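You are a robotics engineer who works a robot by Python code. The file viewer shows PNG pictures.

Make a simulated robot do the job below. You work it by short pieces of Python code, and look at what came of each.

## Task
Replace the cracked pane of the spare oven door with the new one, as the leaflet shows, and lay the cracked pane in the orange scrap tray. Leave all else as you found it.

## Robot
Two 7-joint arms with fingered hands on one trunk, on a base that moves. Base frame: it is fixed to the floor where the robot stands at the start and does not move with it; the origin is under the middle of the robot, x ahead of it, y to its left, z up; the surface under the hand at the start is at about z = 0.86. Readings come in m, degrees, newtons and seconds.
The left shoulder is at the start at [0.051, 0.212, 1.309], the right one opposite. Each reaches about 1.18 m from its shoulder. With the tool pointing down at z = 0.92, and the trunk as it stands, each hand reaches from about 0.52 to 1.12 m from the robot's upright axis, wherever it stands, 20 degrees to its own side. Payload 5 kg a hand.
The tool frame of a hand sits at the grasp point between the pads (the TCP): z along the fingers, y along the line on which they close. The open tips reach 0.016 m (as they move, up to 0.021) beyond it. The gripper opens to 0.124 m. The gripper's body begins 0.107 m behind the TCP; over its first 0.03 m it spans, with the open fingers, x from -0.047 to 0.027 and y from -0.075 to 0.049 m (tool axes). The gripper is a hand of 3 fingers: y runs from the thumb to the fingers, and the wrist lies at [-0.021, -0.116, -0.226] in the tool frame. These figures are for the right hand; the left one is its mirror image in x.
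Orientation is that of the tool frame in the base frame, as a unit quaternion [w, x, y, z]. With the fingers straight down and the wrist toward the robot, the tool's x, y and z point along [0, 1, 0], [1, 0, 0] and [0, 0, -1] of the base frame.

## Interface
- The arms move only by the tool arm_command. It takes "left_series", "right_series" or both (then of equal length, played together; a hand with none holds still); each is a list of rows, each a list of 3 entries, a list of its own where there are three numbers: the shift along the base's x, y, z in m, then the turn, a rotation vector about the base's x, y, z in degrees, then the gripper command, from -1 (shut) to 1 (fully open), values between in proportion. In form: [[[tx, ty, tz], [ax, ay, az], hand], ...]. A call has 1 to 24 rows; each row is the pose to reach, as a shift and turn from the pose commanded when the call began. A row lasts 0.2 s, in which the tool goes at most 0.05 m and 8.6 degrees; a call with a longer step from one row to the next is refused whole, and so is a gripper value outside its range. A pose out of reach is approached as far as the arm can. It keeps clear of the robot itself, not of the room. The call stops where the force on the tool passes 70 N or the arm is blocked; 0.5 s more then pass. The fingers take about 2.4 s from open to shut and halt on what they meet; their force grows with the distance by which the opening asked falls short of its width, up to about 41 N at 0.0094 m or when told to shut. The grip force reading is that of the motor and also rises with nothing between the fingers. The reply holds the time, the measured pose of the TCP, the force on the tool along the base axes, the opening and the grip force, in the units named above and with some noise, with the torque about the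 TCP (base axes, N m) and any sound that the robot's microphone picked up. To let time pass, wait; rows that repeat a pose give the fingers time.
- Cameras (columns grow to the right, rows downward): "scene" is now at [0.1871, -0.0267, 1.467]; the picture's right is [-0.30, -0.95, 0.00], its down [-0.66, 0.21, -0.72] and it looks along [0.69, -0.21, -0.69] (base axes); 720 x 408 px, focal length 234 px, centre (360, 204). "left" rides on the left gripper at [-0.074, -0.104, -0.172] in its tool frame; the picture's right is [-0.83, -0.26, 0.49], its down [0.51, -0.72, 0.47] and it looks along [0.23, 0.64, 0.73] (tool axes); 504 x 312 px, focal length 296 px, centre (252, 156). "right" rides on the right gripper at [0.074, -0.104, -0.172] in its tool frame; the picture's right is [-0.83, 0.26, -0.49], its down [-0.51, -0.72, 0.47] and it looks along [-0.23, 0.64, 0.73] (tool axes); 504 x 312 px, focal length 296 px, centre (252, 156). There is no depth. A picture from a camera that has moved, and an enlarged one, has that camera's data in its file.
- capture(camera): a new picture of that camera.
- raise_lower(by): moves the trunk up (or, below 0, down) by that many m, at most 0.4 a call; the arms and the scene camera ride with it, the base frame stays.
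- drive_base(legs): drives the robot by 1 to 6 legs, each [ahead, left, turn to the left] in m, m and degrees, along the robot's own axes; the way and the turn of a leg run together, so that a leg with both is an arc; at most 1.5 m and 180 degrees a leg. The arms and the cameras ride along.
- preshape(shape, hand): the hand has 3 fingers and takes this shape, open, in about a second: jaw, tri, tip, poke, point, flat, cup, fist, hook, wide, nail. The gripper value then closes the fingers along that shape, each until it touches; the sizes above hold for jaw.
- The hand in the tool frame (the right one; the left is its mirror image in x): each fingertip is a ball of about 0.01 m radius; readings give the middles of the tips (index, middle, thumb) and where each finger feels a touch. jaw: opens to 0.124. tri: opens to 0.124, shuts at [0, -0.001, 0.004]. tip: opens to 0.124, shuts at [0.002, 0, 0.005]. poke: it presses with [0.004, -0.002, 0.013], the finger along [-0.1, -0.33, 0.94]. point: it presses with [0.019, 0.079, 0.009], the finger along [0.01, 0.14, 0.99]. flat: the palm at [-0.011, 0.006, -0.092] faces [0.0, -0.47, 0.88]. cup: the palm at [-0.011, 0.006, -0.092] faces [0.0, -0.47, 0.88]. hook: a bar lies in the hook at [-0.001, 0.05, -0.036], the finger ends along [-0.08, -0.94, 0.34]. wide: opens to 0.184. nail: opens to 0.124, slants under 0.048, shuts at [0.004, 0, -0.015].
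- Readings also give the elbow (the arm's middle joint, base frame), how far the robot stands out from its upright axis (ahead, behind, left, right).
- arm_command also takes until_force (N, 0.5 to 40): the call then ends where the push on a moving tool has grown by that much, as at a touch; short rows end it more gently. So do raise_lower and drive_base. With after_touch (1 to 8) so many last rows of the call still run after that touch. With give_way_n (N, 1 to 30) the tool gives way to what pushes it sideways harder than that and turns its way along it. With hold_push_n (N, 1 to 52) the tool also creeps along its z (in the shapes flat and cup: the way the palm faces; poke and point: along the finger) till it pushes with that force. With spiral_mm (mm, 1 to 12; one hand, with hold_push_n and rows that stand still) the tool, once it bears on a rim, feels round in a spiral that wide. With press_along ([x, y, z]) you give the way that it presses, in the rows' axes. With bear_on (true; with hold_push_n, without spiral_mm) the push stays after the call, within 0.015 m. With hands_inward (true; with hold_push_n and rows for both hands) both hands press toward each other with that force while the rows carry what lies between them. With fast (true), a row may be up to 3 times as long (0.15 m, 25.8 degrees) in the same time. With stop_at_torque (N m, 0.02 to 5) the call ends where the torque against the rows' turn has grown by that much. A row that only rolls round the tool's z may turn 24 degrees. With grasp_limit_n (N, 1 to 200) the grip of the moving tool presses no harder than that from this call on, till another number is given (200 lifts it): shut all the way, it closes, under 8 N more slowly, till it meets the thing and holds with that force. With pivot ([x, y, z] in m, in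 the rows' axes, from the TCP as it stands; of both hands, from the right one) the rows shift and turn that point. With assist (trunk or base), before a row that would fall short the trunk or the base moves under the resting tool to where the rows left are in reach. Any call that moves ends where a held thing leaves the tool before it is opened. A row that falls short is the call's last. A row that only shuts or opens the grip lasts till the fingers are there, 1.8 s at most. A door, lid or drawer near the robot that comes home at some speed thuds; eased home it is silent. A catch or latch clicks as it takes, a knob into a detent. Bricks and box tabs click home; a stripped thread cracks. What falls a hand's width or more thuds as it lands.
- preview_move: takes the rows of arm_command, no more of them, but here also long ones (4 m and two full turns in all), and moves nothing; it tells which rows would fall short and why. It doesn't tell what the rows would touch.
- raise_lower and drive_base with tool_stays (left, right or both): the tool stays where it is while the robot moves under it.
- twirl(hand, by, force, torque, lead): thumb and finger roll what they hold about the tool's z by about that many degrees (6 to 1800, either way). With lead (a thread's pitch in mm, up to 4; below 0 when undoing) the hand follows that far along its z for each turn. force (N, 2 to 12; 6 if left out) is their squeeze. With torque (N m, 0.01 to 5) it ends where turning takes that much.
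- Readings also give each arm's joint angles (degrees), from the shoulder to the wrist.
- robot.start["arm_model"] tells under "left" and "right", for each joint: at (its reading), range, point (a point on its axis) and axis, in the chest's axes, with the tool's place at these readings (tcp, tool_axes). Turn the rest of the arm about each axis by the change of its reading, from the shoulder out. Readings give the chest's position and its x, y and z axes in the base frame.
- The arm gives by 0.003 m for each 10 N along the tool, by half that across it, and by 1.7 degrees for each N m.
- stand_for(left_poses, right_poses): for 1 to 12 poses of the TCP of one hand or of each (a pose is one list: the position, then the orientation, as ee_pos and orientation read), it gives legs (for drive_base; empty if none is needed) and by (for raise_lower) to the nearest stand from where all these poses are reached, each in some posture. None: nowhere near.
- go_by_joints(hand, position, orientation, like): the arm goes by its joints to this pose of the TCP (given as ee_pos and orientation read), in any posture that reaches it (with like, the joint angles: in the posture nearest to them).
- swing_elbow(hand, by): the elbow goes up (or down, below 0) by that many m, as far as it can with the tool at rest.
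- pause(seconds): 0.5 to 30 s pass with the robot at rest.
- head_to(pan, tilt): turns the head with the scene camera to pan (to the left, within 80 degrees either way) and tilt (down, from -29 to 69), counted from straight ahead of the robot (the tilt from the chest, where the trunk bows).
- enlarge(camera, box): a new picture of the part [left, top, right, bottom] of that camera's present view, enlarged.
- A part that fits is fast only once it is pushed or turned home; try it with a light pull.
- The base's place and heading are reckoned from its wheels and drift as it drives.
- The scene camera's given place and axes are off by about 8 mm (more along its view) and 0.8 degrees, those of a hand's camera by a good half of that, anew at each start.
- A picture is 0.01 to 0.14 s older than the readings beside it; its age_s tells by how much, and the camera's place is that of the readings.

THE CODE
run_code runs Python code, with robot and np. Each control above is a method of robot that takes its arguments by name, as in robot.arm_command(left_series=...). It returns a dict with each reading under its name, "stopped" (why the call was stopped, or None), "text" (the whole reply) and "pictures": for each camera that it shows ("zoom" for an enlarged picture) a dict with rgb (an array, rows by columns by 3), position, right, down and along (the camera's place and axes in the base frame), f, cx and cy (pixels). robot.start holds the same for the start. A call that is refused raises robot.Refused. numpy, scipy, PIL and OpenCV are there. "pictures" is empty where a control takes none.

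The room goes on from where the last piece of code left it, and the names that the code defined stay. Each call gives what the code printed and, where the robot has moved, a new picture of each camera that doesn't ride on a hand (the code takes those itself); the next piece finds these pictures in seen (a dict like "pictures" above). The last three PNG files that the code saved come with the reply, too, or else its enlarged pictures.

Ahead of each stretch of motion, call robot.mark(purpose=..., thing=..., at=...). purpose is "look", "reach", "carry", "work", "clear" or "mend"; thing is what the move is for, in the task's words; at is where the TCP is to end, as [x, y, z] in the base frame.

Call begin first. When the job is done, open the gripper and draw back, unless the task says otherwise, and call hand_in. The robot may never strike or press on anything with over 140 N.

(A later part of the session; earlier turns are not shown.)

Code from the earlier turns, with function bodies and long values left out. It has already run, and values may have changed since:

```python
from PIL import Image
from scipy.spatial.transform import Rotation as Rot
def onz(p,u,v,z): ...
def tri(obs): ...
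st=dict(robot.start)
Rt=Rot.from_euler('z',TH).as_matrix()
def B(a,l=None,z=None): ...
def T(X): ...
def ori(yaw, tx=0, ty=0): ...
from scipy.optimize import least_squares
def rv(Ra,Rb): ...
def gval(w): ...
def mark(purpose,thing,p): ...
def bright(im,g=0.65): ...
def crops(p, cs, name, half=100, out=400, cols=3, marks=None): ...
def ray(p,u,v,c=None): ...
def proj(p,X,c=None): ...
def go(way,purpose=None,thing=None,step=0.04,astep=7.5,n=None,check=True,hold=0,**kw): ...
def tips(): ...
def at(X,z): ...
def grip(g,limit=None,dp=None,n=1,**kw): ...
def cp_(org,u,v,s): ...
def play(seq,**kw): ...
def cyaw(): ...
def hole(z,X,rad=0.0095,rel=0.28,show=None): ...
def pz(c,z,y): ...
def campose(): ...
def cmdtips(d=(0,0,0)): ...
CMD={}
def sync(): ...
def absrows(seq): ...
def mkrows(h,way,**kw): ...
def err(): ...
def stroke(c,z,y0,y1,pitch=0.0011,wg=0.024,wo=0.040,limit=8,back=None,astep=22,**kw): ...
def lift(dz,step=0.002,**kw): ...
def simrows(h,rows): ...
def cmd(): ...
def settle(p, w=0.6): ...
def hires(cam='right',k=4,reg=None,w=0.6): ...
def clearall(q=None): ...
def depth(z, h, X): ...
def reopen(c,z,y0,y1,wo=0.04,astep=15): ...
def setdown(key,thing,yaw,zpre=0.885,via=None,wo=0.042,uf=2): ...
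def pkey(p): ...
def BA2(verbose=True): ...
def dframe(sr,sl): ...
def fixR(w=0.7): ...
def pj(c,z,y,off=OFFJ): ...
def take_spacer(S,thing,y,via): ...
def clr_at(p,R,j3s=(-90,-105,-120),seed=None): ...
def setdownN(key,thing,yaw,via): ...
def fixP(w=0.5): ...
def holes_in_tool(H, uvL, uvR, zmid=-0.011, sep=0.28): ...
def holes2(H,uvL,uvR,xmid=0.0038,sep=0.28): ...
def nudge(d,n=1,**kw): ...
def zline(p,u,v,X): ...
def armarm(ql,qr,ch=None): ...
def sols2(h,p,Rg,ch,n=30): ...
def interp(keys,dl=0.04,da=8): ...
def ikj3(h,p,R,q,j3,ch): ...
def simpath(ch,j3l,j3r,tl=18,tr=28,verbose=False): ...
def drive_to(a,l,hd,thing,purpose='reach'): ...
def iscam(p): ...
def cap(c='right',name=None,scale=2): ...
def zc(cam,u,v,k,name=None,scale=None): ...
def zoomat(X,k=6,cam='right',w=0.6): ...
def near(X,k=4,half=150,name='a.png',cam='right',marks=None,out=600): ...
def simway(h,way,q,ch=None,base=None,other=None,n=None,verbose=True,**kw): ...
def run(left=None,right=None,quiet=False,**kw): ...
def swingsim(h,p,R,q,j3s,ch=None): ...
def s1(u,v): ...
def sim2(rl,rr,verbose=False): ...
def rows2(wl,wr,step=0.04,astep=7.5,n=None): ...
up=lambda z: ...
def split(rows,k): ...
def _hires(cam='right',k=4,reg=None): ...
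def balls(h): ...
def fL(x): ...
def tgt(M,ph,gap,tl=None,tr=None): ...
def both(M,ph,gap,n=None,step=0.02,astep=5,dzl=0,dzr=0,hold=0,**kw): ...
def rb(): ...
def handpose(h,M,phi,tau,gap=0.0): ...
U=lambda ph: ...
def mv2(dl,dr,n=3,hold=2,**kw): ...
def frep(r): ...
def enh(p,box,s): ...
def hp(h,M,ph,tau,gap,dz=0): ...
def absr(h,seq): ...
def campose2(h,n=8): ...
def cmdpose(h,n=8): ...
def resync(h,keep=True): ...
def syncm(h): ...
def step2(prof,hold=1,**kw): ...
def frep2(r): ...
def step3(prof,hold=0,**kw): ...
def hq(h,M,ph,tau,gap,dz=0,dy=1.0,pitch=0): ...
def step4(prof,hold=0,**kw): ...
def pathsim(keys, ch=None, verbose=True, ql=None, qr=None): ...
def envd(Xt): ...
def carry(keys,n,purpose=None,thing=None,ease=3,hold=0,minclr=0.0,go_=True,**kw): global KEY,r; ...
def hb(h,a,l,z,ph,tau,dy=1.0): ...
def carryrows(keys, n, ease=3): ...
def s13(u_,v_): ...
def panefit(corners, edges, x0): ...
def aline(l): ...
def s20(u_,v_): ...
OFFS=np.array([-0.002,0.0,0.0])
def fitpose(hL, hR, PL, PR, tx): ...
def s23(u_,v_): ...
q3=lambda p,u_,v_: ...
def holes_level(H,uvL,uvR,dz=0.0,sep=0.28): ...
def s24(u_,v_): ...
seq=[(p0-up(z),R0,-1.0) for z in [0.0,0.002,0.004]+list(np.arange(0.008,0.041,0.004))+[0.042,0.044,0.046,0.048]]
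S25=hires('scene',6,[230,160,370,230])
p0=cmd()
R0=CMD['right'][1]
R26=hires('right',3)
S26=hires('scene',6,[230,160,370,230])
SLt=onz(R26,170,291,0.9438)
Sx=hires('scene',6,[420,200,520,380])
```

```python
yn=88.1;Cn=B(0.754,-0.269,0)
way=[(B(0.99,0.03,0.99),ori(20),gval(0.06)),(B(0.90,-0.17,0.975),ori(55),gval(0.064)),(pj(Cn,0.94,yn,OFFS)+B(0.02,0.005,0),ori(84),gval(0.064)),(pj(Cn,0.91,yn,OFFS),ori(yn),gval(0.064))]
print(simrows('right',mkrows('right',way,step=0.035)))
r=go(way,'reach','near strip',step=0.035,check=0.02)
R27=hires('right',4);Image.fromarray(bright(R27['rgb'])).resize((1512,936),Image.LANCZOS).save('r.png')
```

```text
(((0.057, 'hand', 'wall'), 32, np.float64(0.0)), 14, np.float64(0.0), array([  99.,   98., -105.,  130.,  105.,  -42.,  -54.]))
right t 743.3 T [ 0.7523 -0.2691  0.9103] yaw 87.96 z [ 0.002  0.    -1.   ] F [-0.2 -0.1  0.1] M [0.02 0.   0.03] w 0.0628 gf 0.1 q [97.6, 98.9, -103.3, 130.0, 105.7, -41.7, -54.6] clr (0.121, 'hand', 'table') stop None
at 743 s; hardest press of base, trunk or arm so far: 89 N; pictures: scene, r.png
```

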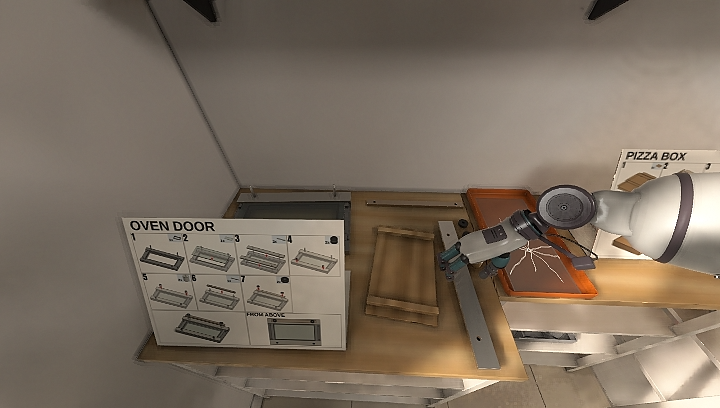

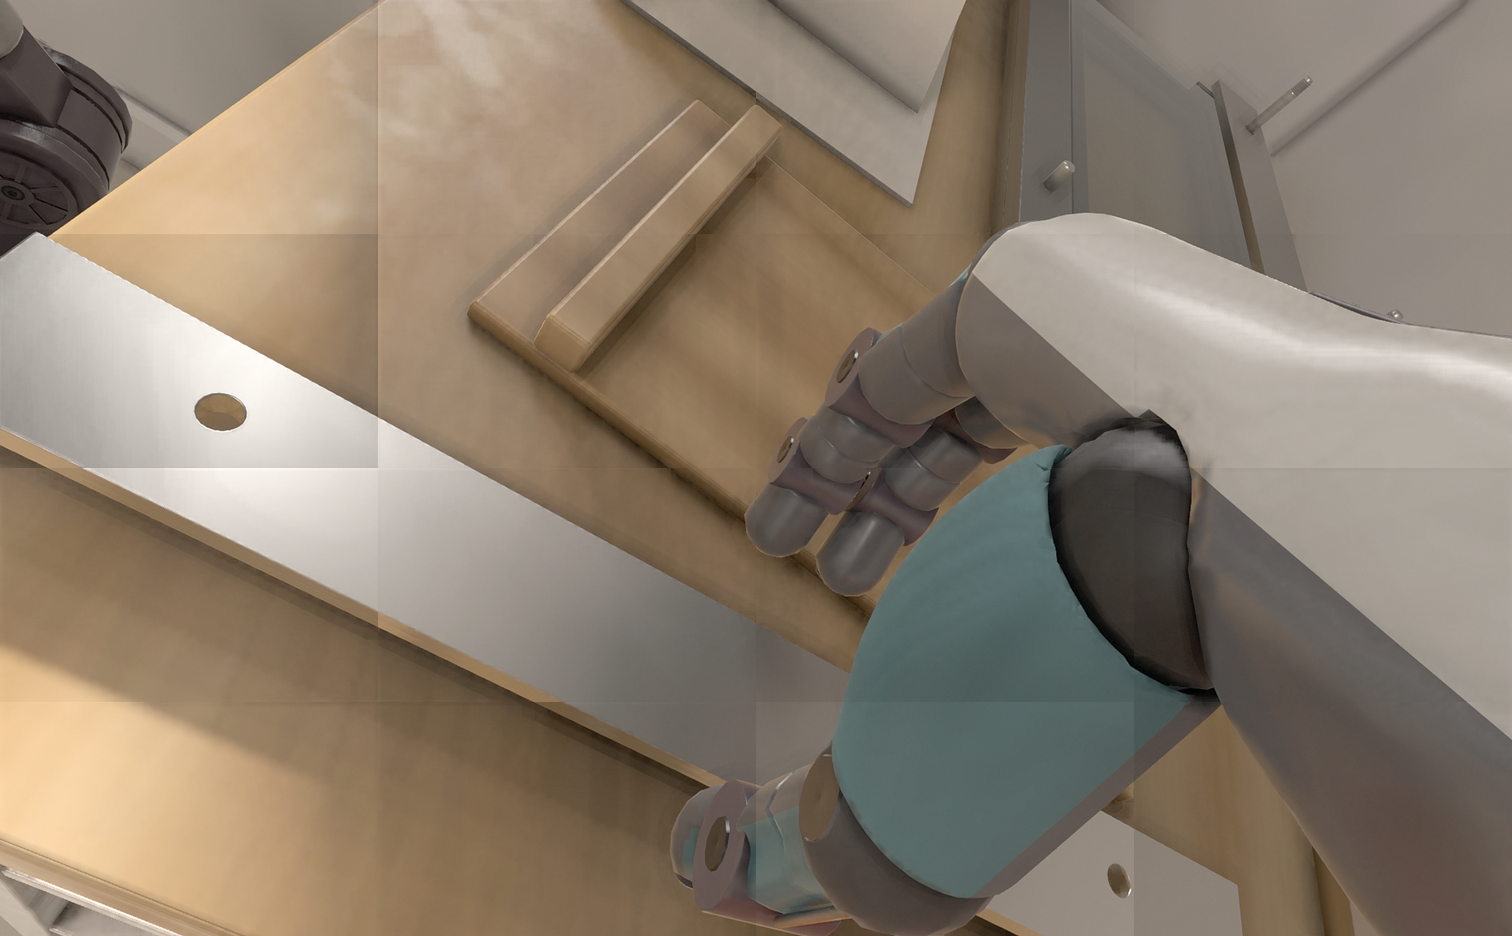

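```python
a_,b_=holes_level(R27,(220.5*4/3,412*4/3),(1119.5*4/3,880*4/3));t,R=R27['tool'];print(T(t+R@a_).round(4),T(t+R@b_).round(4))
for o in([(Sx,2865,2026),q3(R27,220.5,412)],[(Sx,2684.3,1410.5),q3(R27,1119.5,880)]):
    X,e=tri(o);print(T(X).round(4),np.round(e,4))
for nm,uv in [('+l',(36,234)),('+l',(848,672)),('-l',(0,427)),('-l',(720,778)),('end',(1237,886))]: print(nm,T(onz(*q3(R27,*uv),0.880)).round(4))
X=onz(*q3(R27,1067,166),0.900);print('CR',T(X).round(4))
```

```text
[ 0.6137 -0.2606  0.8818] [ 0.8936 -0.2687  0.8825]
[ 0.6121 -0.2603  0.8801] [0.0013 0.0013]
[ 0.8916 -0.2691  0.8831] [0.0009 0.0009]
+l [ 0.5585 -0.2395  0.88  ]
+l [ 0.7891 -0.2452  0.88  ]
-l [ 0.5833 -0.285   0.88  ]
-l [ 0.7581 -0.29    0.88  ]
end [ 0.951  -0.2507  0.88  ]
CR [0.8547 0.0805 0.9   ]
at 743 s; hardest press of base, trunk or arm so far: 89 N; pictures: none, as the robot has not moved
```

```python
yn=88.3;Cn=B(0.754,-0.2675,0);OFFS=np.array([-0.002,-0.002,0.0])
r=go([(pj(Cn,0.895,yn,OFFS),ori(yn),gval(0.06)),(pj(Cn,0.8818,yn,OFFS),ori(yn),gval(0.056))],'reach','near strip',step=0.008)
mark('carry','near strip',cmd()+up(0.05))
r=grip(-1,18,n=5);print(st['right_fingertips'])
if all(t is not None for t in r['right_touch']):
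    r=go([(cmd()+up(0.008),None,None),(cmd()+up(0.035),None,None)],step=0.007)
    R28=hires('right',4);Image.fromarray(bright(R28['rgb'])).resize((1512,936),Image.LANCZOS).save('r.png')
```

```text
right t 744.6 T [ 0.7528 -0.2665  0.8805] yaw 88.66 z [-0.     0.004 -1.   ] F [-0.7  0.1 -0.2] M [0.02 0.03 0.03] w 0.0554 gf 0.0 q [95.3, 96.6, -104.9, 128.3, 104.8, -38.4, -56.1] clr (0.093, 'hand', 'table') stop None
right t 746.4 T [ 0.7527 -0.2664  0.8806] yaw 88.55 z [ 0.002  0.004 -1.   ] F [ 1.1 -0.4 -0.3] M [-0.01  0.01  0.02] w 0.0386 gf 18.1 q [95.3, 96.6, -105.0, 128.4, 104.8, -38.3, -56.1] clr (0.093, 'hand', 'table') stop None
  extra {'right_mean force': [0.02, 0.08, 0.05], 'right_touch': [[0.0088, 0.019, 0.0049], [-0.0159, 0.0192, 0.0045], [0.0, -0.0256, 0.0034]]}
[[0.0083, 0.0258, 0.0053], [-0.0159, 0.0272, 0.0042], [0.0006, -0.0341, 0.0031]]
right t 748.3 T [ 0.7526 -0.2673  0.9175] yaw 88.55 z [ 0.002  0.004 -1.   ] F [ 0.   0.4 -1.1] M [ 0.01 -0.01  0.01] w 0.0382 gf 18.4 q [96.5, 98.8, -101.3, 130.4, 106.2, -42.3, -54.5] clr (0.129, 'hand', 'table') stop None
  extra {'right_touch': [[0.0087, 0.0188, 0.0049], [-0.0159, 0.0188, 0.0034], [0.0001, -0.0257, 0.0032]]}
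at 748 s; hardest press of base, trunk or arm so far: 89 N; pictures: scene, r.png
```

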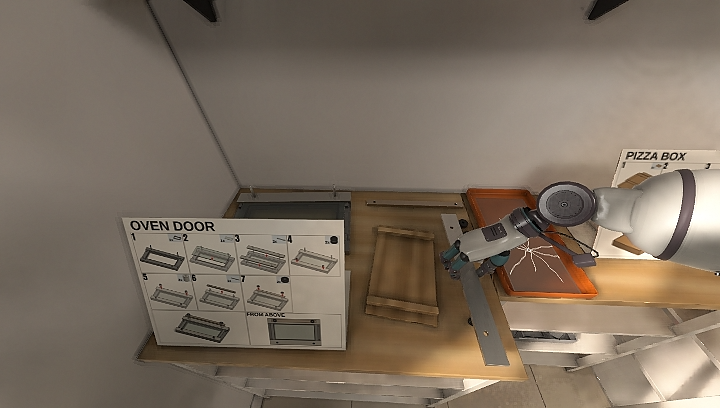

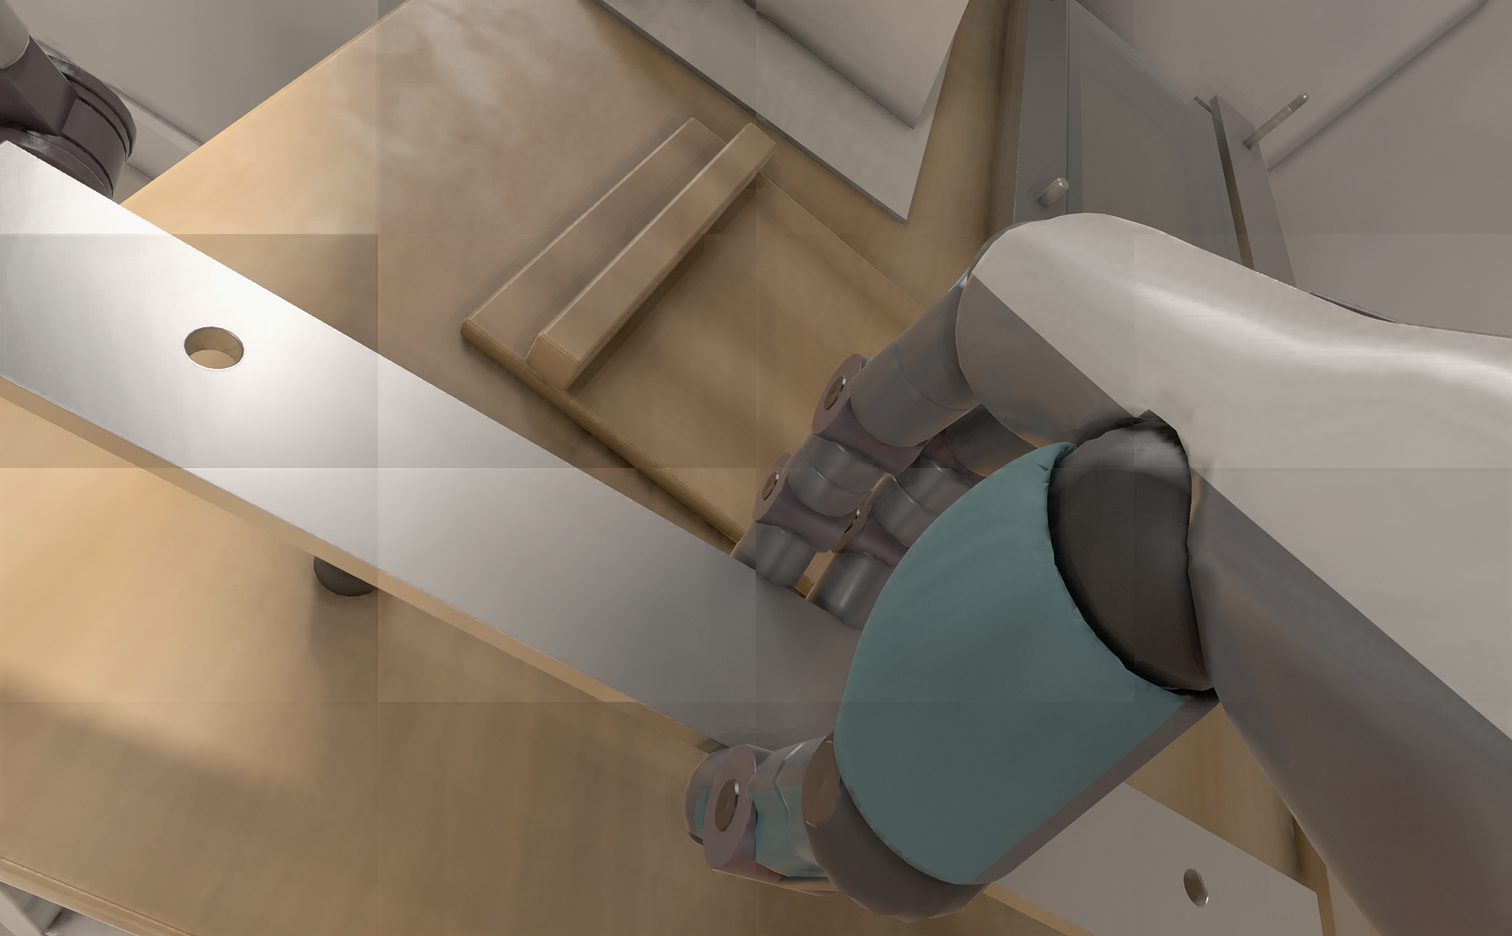

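```python
hL,hR=holes_level(R28,(214*4/3,348*4/3),(1196*4/3,887*4/3));print(hL.round(4),hR.round(4))
CR=B(0.8574,0.0825,0.900);CL=B(0.8563,0.3622,0.900)
ph_,Rh=fitpose(hR,hL,CL+up(0.075),CR+up(0.075),0);print(T(ph_),np.degrees(np.arctan2((Rt.T@Rh)[1,1],(Rt.T@Rh)[0,1])))
way=[(B(0.80,-0.24,0.955),ori(110),None),(B(0.86,-0.19,0.975),ori(150),None),(B(0.875,-0.08,0.98),ori(176),None),(B(0.87,0.12,0.98),Rh,None),(ph_,Rh,None)]
rows=mkrows('right',way,step=0.032,astep=6.5);print(len(rows),simrows('right',rows))
r=go(way,'carry','near strip',step=0.032,astep=6.5,check=0.015)
if r:
    R29=hires('right',4);Image.fromarray(bright(R29['rgb'])).resize((1512,936),Image.LANCZOS).save('r.png')
    crops(R29,[(285,464),proj(R29,CR),(1595,1183),proj(R29,CL)],'a.png',half=50,out=400,cols=4,marks=[proj(R29,CR),proj(R29,CL)])
```

```text
[0.1398 0.0012 0.0005] [-0.1402 -0.0006  0.0005]
[0.8572 0.2222 0.9755] -179.40756814820244
24 (((0.068, 'hand', 'leaf'), 23, np.float64(0.0)), 15, np.float64(0.0), array([ 105.,   17.,  -93.,   77.,  122.,  -92., -103.]))
right t 753.6 T [0.8567 0.2232 0.9735] yaw -179.34 z [-0.006 -0.    -1.   ] F [ 0.3 -1.  -0.9] M [0.02 0.02 0.  ] w 0.0371 gf 18.0 q [105.7, 17.0, -96.4, 76.8, 123.8, -90.3, -104.6] clr (0.07, 'hand', 'leaf') stop None
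  extra {'right_touch': [[0.0091, 0.0187, 0.0048], [-0.0155, 0.019, 0.0046], [0.0, -0.0259, 0.0037]]}
a.png origins [(235, 414), (216, 628), (1545, 1133), (1293, 1172)] scale 4.0
at 754 s; hardest press of base, trunk or arm so far: 89 N; pictures: scene, r.png, a.png
```

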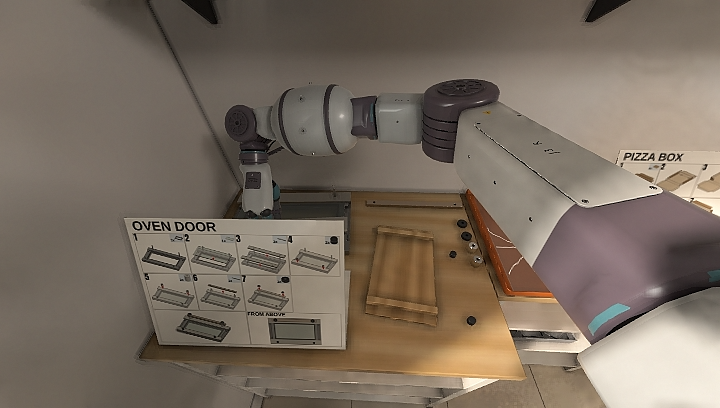

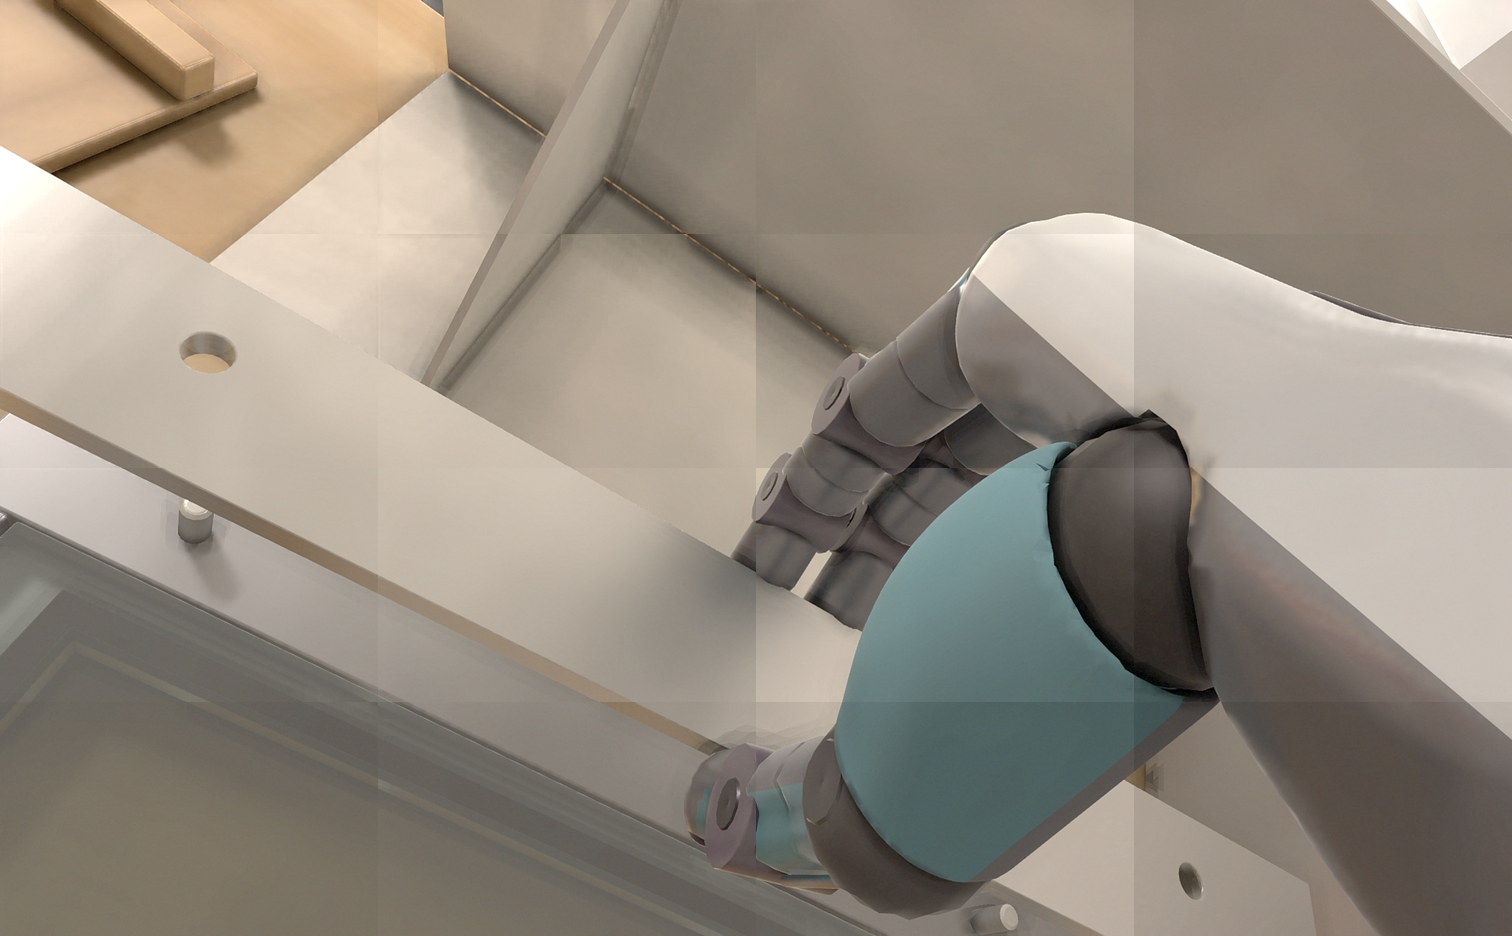

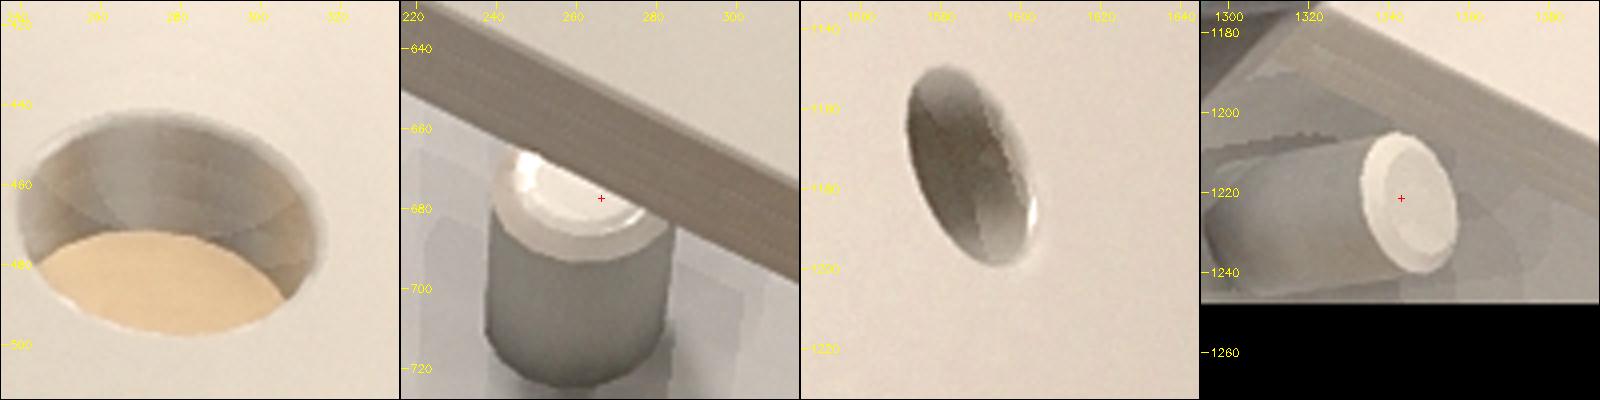

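```python
def holes_track(H,uvP,uvM,ref,sy=0.0003,sz=0.0004,sp=1.0):
    # holes (+x, -x) in the tool frame, given a reference pair; the middle's y and z are held by the fingers
    t,R=H['tool'];m=(ref[0]+ref[1])/2;d=(ref[0]-ref[1])/2
    def pts(x):
        dd=Rot.from_euler('zy',x[3:5],degrees=True).apply(d);c=m+x[:3];return c+dd,c-dd
    f=lambda x:np.r_[(proj(H,t+R@pts(x)[0])-uvP)/0.7,(proj(H,t+R@pts(x)[1])-uvM)/0.7,x[1]/sy,x[2]/sz,x[4]/sp]
    s=least_squares(f,np.zeros(5),x_scale=[.001,.001,.001,1,1]);print('track',(s.x[:3]*1000).round(1),s.x[3:].round(2),s.fun.round(1));return pts(s.x)
def pair_level(H,uv1,uv2,sep=0.28):
    o,d1=ray(H,*uv1);o,d2=ray(H,*uv2)
    s=least_squares(lambda s:[np.linalg.norm(d1*s[0]-d2*s[1])-sep,d1[2]*s[0]-d2[2]*s[1]],[0.3,0.3]).x;return o+d1*s[0],o+d2*s[1]
crops(R28,[(285,464),(1595,1183)],'a.png',half=50,out=400,cols=2)
ref=holes_level(R28,(285.5,464.5),(1595,1183));print(ref)
hP,hM=holes_track(R29,np.array([278,470.]),np.array([1587.5,1174.5]),ref);print(hP.round(4),hM.round(4),[x.round(4) for x in holes_level(R29,(278,470),(1587.5,1174.5))])
cR_,cL_=pair_level(R29,(262,675.5),(1345.5,1222.3));print(T(cR_).round(4),T(cL_).round(4))
t,R=R29['tool'];print('pic pose - CMD',(T(t-cmd())*1000).round(1),T(rv(CMD['right'][1],R)).round(2),err())
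```

```text
a.png origins [(235, 414), (1545, 1133)] scale 4.0
(array([0.1397, 0.0011, 0.0004]), array([-0.1403, -0.0006,  0.0004]))
track [-0.3 -0.1  0.2] [-0.92  0.7 ] [ 0.  -0.1  0.1 -0.1 -0.4  0.5  0.7]
[ 0.1394 -0.0012 -0.0011] [-0.1406  0.0015  0.0024] [array([0.1404, 0.0004, 0.0016]), array([-0.1396,  0.001 ,  0.0016])]
[0.8579 0.0819 0.9011] [0.8567 0.3619 0.9011]
pic pose - CMD [ 0.2  0.4 -0.7] [0.04 0.22 0.03] ('read', array([-0.5,  1. , -2. ]), array([-0.03,  0.32,  0.07]), 'cam', array([ 1.3,  1.1, -1.8]), array([ 0.11,  0.13, -0.  ]))
at 754 s; hardest press of base, trunk or arm so far: 89 N; pictures: a.png
```

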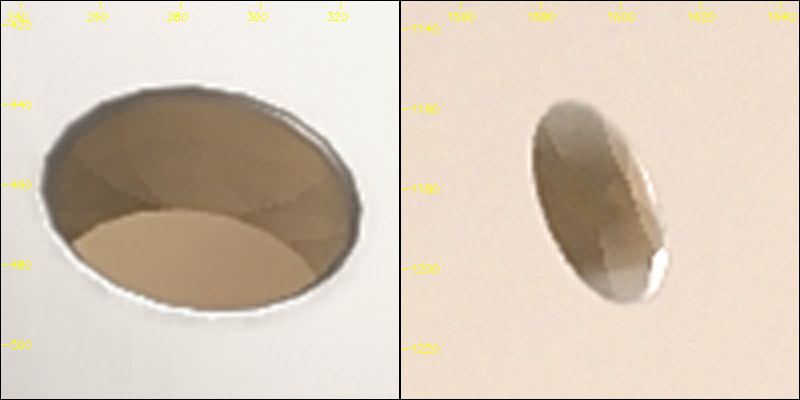

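```python
lv=holes_level(R29,(278,470),(1587.5,1174.5));hP,hM=(hP+lv[0])/2,(hM+lv[1])/2
CR,CL=at(cR_,0.900)+B(0.0001,0.0003,0),at(cL_,0.900)+B(0.0001,0.0003,0)
fixR(0.6)
p1,R1_=fitpose(hM,hP,CL+up(0.0105),CR+up(0.0105),2);print(T(p1))
r=go([(p1+up(0.02),R1_,None),(p1,R1_,None)],'carry','near strip',step=0.012,astep=2,hold=1)
R30=hires('right',4);Image.fromarray(bright(R30['rgb'])).resize((1512,936),Image.LANCZOS).save('r.png');print(err())
pts_=[onz(*q3(R29,17,523),0.8857),onz(*q3(R29,60,590),0.880),onz(*q3(R29,10,413),0.8857)]
crops(R30,[(278,470),(1587,1174)],'a.png',half=50,out=400,cols=2,marks=[(278,470),(1587.5,1174.5)])
```

```text
[0.8578 0.2221 0.9117]
right t 755.7 T [0.8582 0.2224 0.9117] yaw -179.92 z [ 0.032  0.01  -0.999] F [ 0.3  1.3 -1.3] M [ 0.   -0.01 -0.01] w 0.0372 gf 17.9 q [102.5, 16.7, -98.9, 76.2, 119.9, -85.6, -106.5] clr (0.089, 'fore', 'leaf') stop None
  extra {'right_touch': [[0.009, 0.0189, 0.0056], [-0.015, 0.0188, 0.0059], [0.0001, -0.026, 0.0044]]}
('read', array([0.4, 0.3, 0. ]), array([0.19, 0.17, 0.19]), 'cam', array([ 0.5,  0.2, -0.8]), array([0.26, 0.11, 0.07]))
a.png origins [(228, 420), (1537, 1124)] scale 4.0
at 756 s; hardest press of base, trunk or arm so far: 89 N; pictures: scene, r.png, a.png
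```

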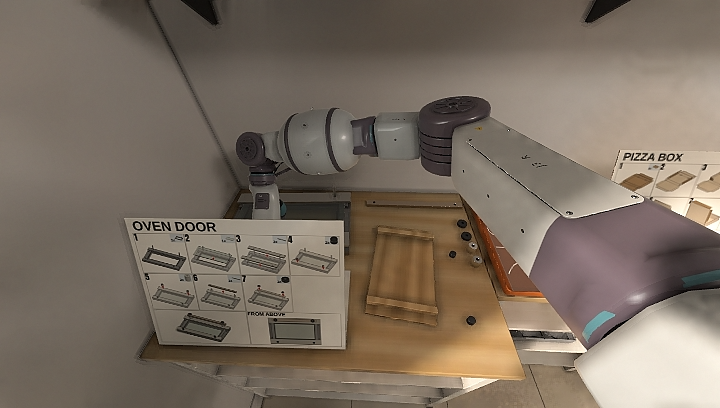

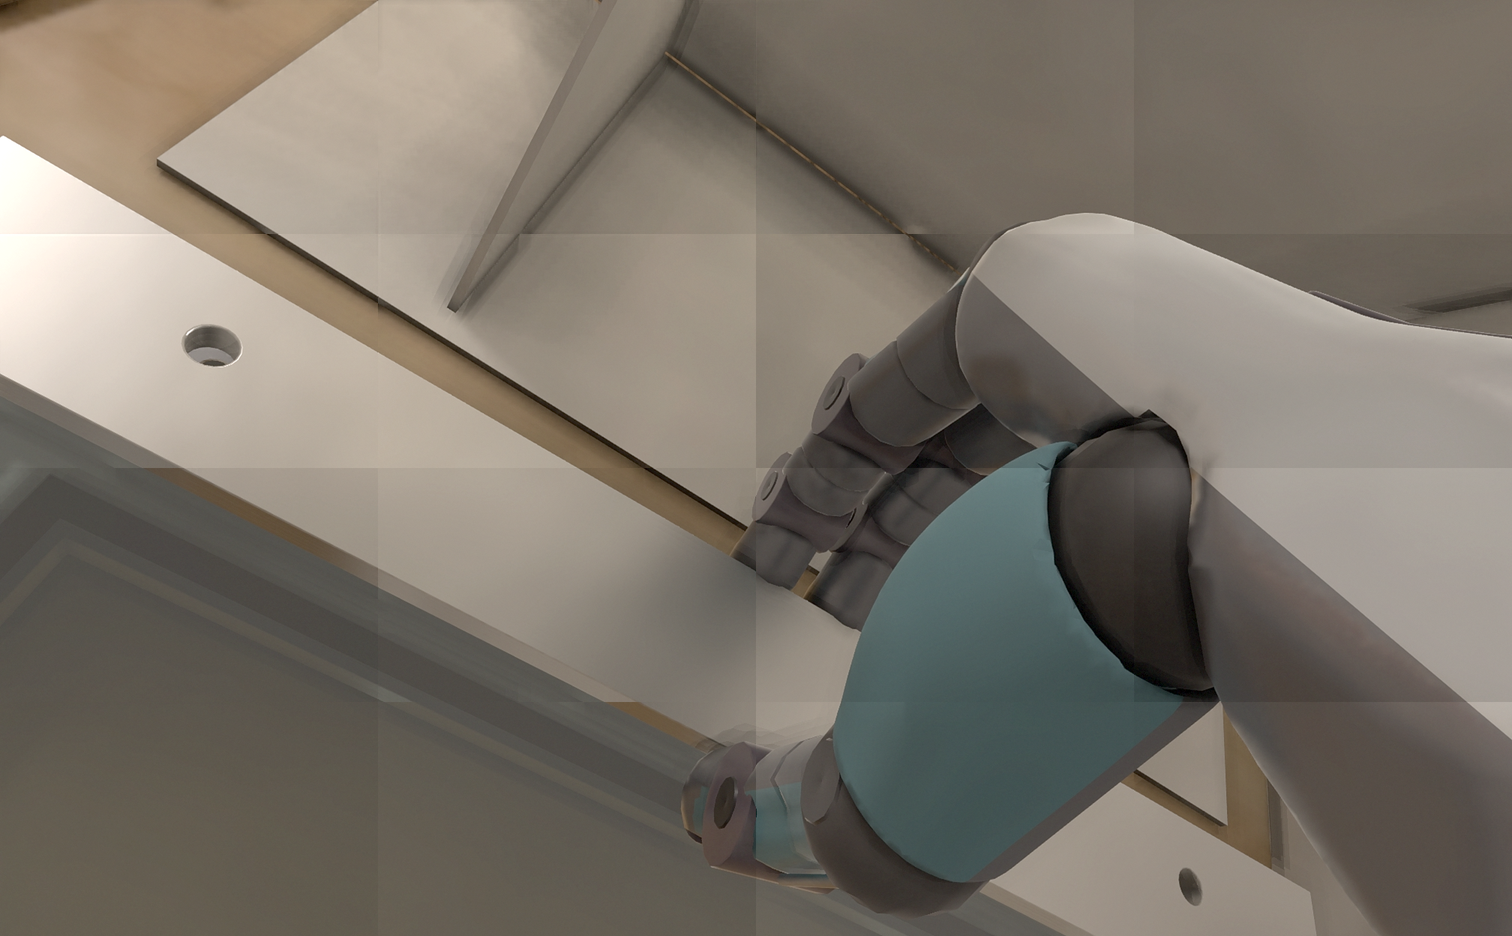

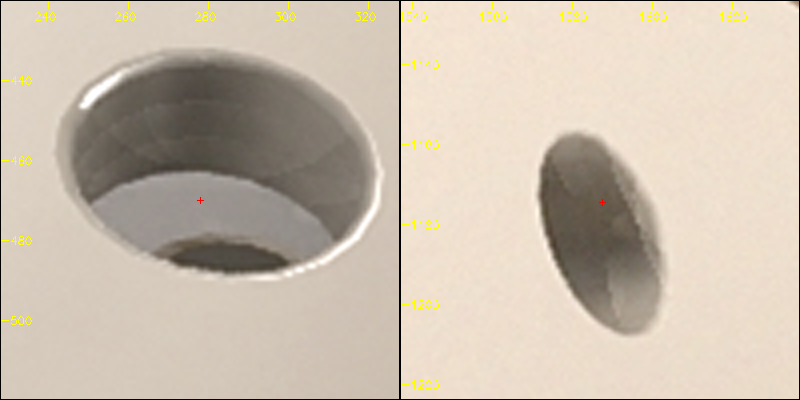

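```python
a1=holes_track(R30,np.array([282.5,461.]),np.array([1587.5,1182.]),ref);a2=holes_level(R30,(282.5,461),(1587.5,1182))
hP,hM=(a1[0]+a2[0])/2,(a1[1]+a2[1])/2;t,R=R30['tool']
for a in(a1,a2): print((T(t+R@a[0]-CR)*1000).round(1),(T(t+R@a[1]-CL)*1000).round(1))
pin_edge=onz(R30,285.5,479.5,0.900);print('pin top edge seen at',(T(pin_edge-CR)*1000).round(1))
p1,R1_=fitpose(hM,hP,CL+up(0.0095),CR+up(0.0095),2);print((T(p1-cmd())*1000).round(1),T(rv(CMD['right'][1],R1_)).round(2))
```

```text
track [ 0.2 -0.1  0.2] [-0.17  0.6 ] [ 0.  -0.1  0.1 -0.1 -0.3  0.4  0.6]
[-0.6  0.  10.9] [ 1.4  0.  10.9]
[-1.9 -0.7  8.6] [ 1.8 -0.8 11.5]
pin top edge seen at [-4.1 -1.4  0. ]
[ 0.   0.5 -1.1] [-0.07 -0.    0.72]
at 756 s; hardest press of base, trunk or arm so far: 89 N; pictures: none, as the robot has not moved
```

```python
seq=[(p1,R1_,-1.0),(p1,R1_,-1.0)]+[(p1-up(z),R1_,-1.0) for z in np.arange(0.0015,0.0171,0.0015)]
mark('carry','near strip',seq[-1][0]);r=play(seq,until_force=3.5)
print([T(x).round(4) for x in balls('right')],(T(p1-cmd())*1000).round(1))
R31=hires('right',4);Image.fromarray(bright(R31['rgb'])).resize((1512,936),Image.LANCZOS).save('r.png')
crops(R31,[(278,470),(1587,1174)],'a.png',half=60,out=480,cols=2,marks=[(282.5,461),(1587.5,1182)])
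```

```text
right t 758.3 T [0.8577 0.2235 0.902 ] yaw -179.5 z [ 0.032  0.007 -0.999] F [ 0.7 -0.4  1. ] M [-0.04  0.07  0.09] w 0.0368 gf 17.6 q [101.7, 16.2, -98.8, 75.4, 119.3, -85.8, -107.3] clr (0.085, 'fore', 'leaf') stop stopped in row 11 (right hand): the force on the tool changed by as much as was asked; the commanded pose now lies on the row's line, as far along as the tool got
  extra {'right_touch': [[0.0079, 0.0183, 0.005], [-0.0151, 0.0191, 0.0045], [-0.0005, -0.0258, 0.0039]], 'stopped in row 11 (right hand)': "the force on the tool changed by as much as was asked; the commanded pose now lies on the row's line, as far along as the tool got"}
[array([0.8321, 0.2162, 0.8966]), array([0.8317, 0.2388, 0.8965]), array([0.8923, 0.2238, 0.8997])] [-0.1  0.8 10.1]
a.png origins [(218, 410), (1527, 1114)] scale 4.0
at 758 s; hardest press of base, trunk or arm so far: 89 N; pictures: scene, r.png, a.png
```

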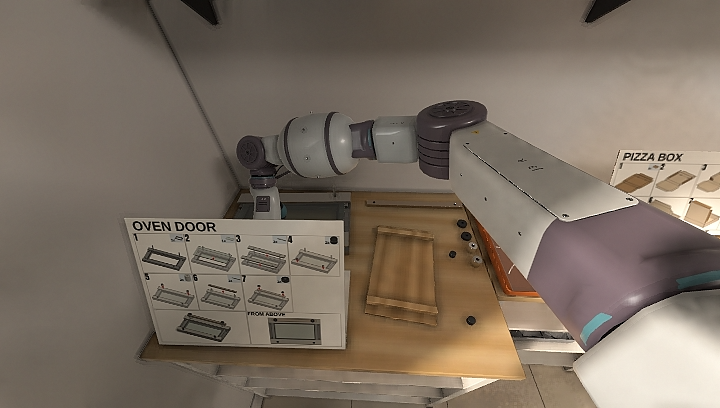

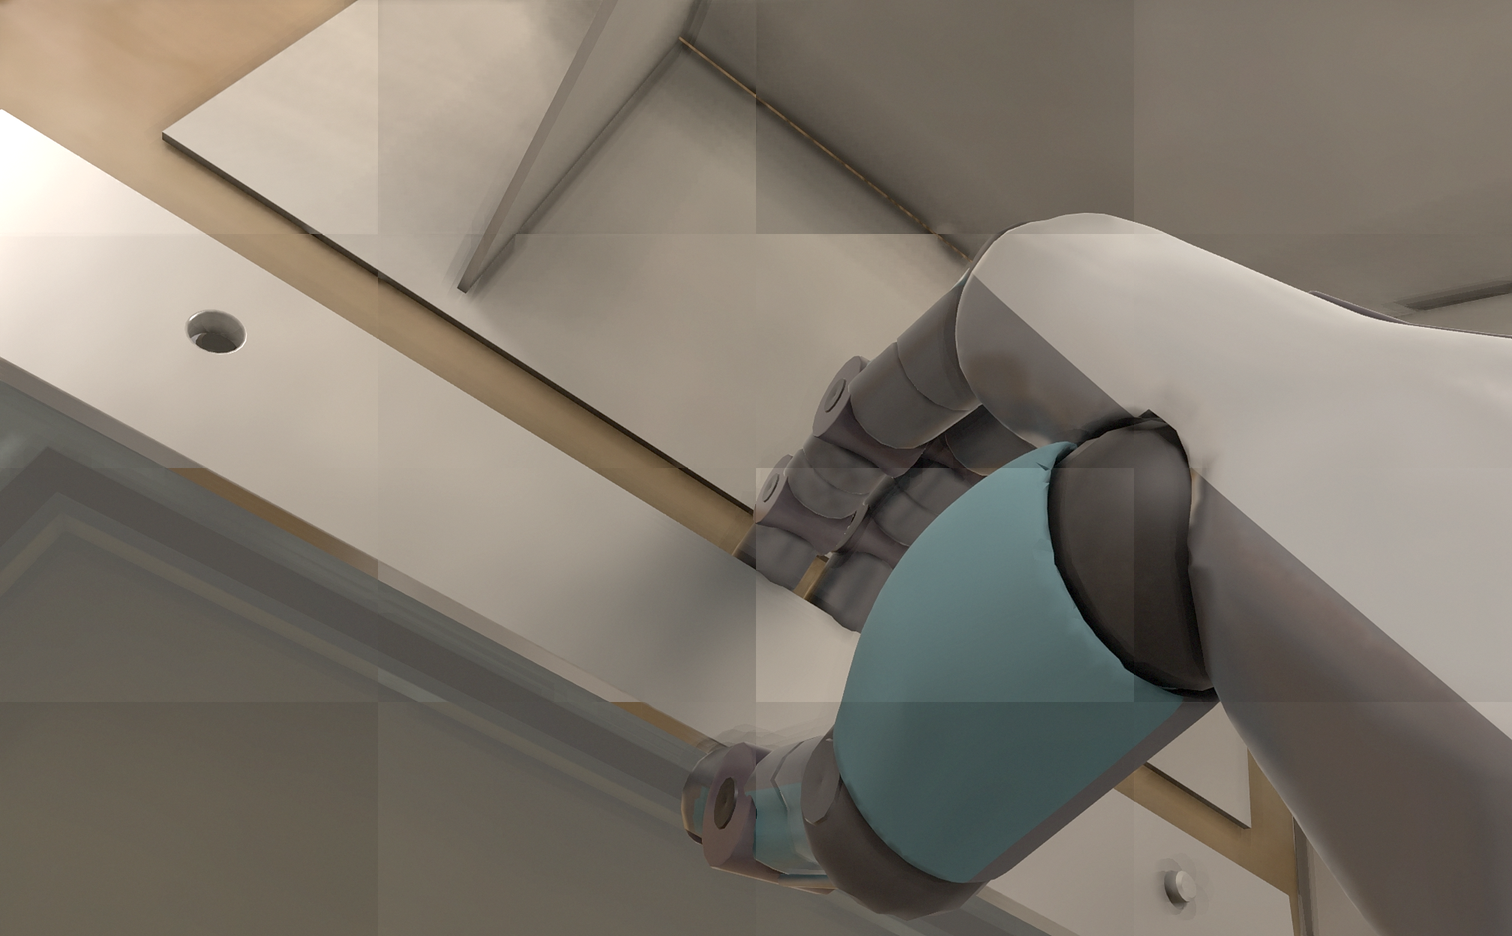

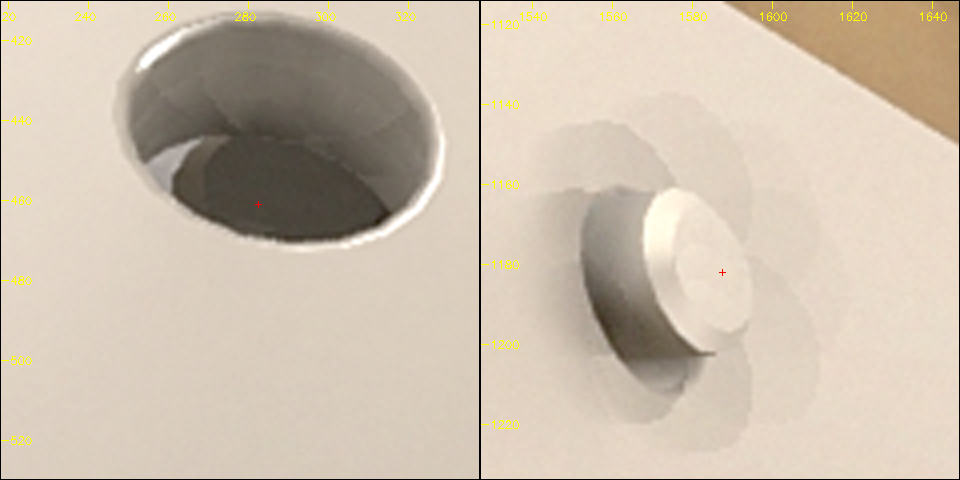

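```python
p0,R0=CMD['right'];Rz=Rot.from_euler('z',-0.5,degrees=True).as_matrix();piv=at(CL,p0[2])
p2=piv+Rz@(p0-piv)+B(0,-0.0003,0);R2_=Rz@R0
seq=[(p2,R2_,-1.0),(p2,R2_,-1.0)]+[(p2-up(z),R2_,-1.0) for z in(0.001,0.002,0.003,0.004)]
mark('carry','near strip',seq[-1][0]);r=play(seq,until_force=3.5)
print([T(x).round(4) for x in balls('right')])
R32=hires('right',4,[40,80,440,312]);crops(R32,[(282,460),(1580,1180)],'a.png',half=60,out=480,cols=2)
```

```text
right t 760.2 T [0.8565 0.2224 0.8989] yaw -179.83 z [ 0.032  0.007 -0.999] F [-0.8  0.5 -0.1] M [ 0.01 -0.06  0.05] w 0.0369 gf 17.9 q [101.4, 16.4, -98.7, 75.6, 119.0, -85.5, -106.8] clr (0.084, 'fore', 'leaf') stop stopped in row 6 (right hand): the force on the tool changed by as much as was asked; the commanded pose now lies on the row's line, as far along as the tool got
  extra {'right_touch': [[0.0076, 0.0182, 0.0049], [-0.0149, 0.0191, 0.0042], [0.0006, -0.0274, 0.0044]], 'stopped in row 6 (right hand)': "the force on the tool changed by as much as was asked; the commanded pose now lies on the row's line, as far along as the tool got"}
[array([0.8309, 0.2152, 0.8935]), array([0.83  , 0.2368, 0.8948]), array([0.8897, 0.2225, 0.8963])]
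a.png origins [(222, 400), (1520, 1120)] scale 4.0
at 760 s; hardest press of base, trunk or arm so far: 89 N; pictures: scene, a.png
```

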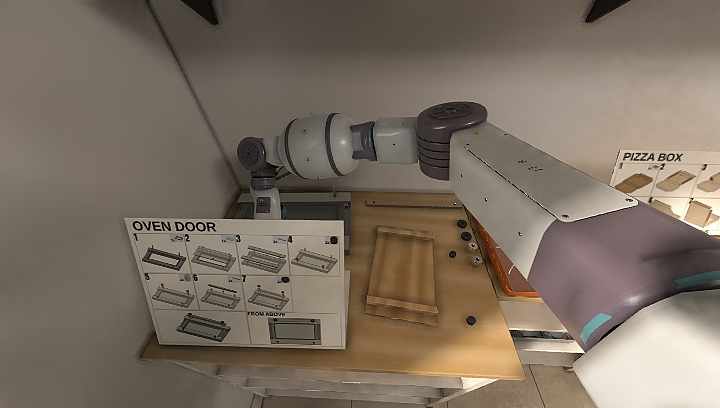

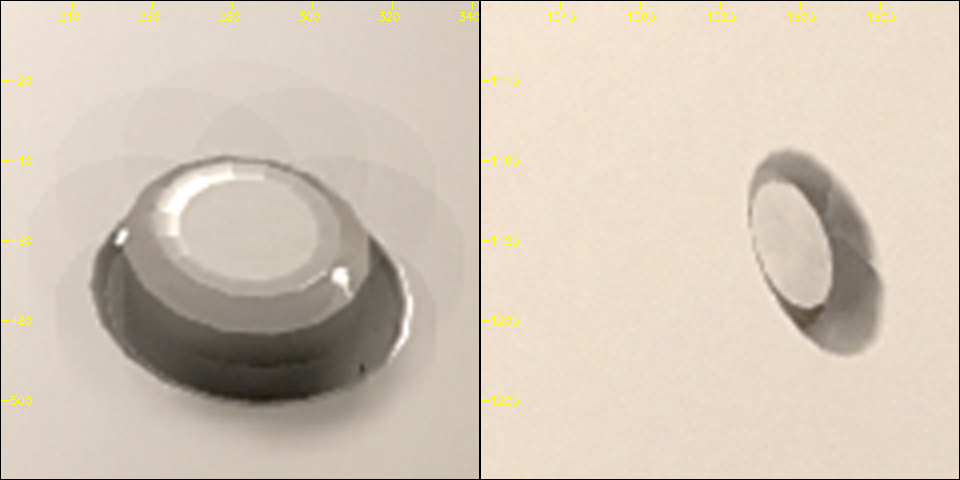

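```python
p0,R0=CMD['right']
mark('clear','near strip',p0+up(0.06))
r=play([(p0,R0,gval(0.044)),(p0+up(0.0005),R0,gval(0.05)),(p0+up(0.001),R0,gval(0.056)),(p0+up(0.001),R0,gval(0.056))])
r=go([(p0+up(0.02),None,None),(p0+B(0.02,-0.01,0.06),None,None)],step=0.02)
R33=hires('right',4);Image.fromarray(bright(R33['rgb'])).resize((1512,936),Image.LANCZOS).save('r.png')
crops(R33,[proj(R33,CR),proj(R33,CL)],'a.png',half=60,out=480,cols=2,marks=[proj(R33,x) for x in(CR,CL,at(CR,0.8925),at(CL,0.8925))])
```

```text
right t 762.1 T [0.8572 0.2219 0.9001] yaw -179.83 z [ 0.031  0.008 -1.   ] F [0.2 0.3 0.1] M [0.01 0.   0.02] w 0.0544 gf 0.1 q [101.4, 16.4, -98.7, 75.6, 119.1, -85.5, -106.7] clr (0.084, 'fore', 'leaf') stop None
right t 763.5 T [0.8762 0.2124 0.9602] yaw -179.92 z [ 0.031  0.008 -0.999] F [ 0.8 -0.1  0.4] M [-0.02  0.02  0.04] w 0.0544 gf 0.1 q [105.0, 18.1, -96.5, 76.3, 121.3, -89.5, -106.1] clr (0.088, 'wrist', 'wall') stop None
a.png origins [(321, 528), (1359, 1079)] scale 4.0
at 763 s; hardest press of base, trunk or arm so far: 89 N; pictures: scene, r.png, a.png
```

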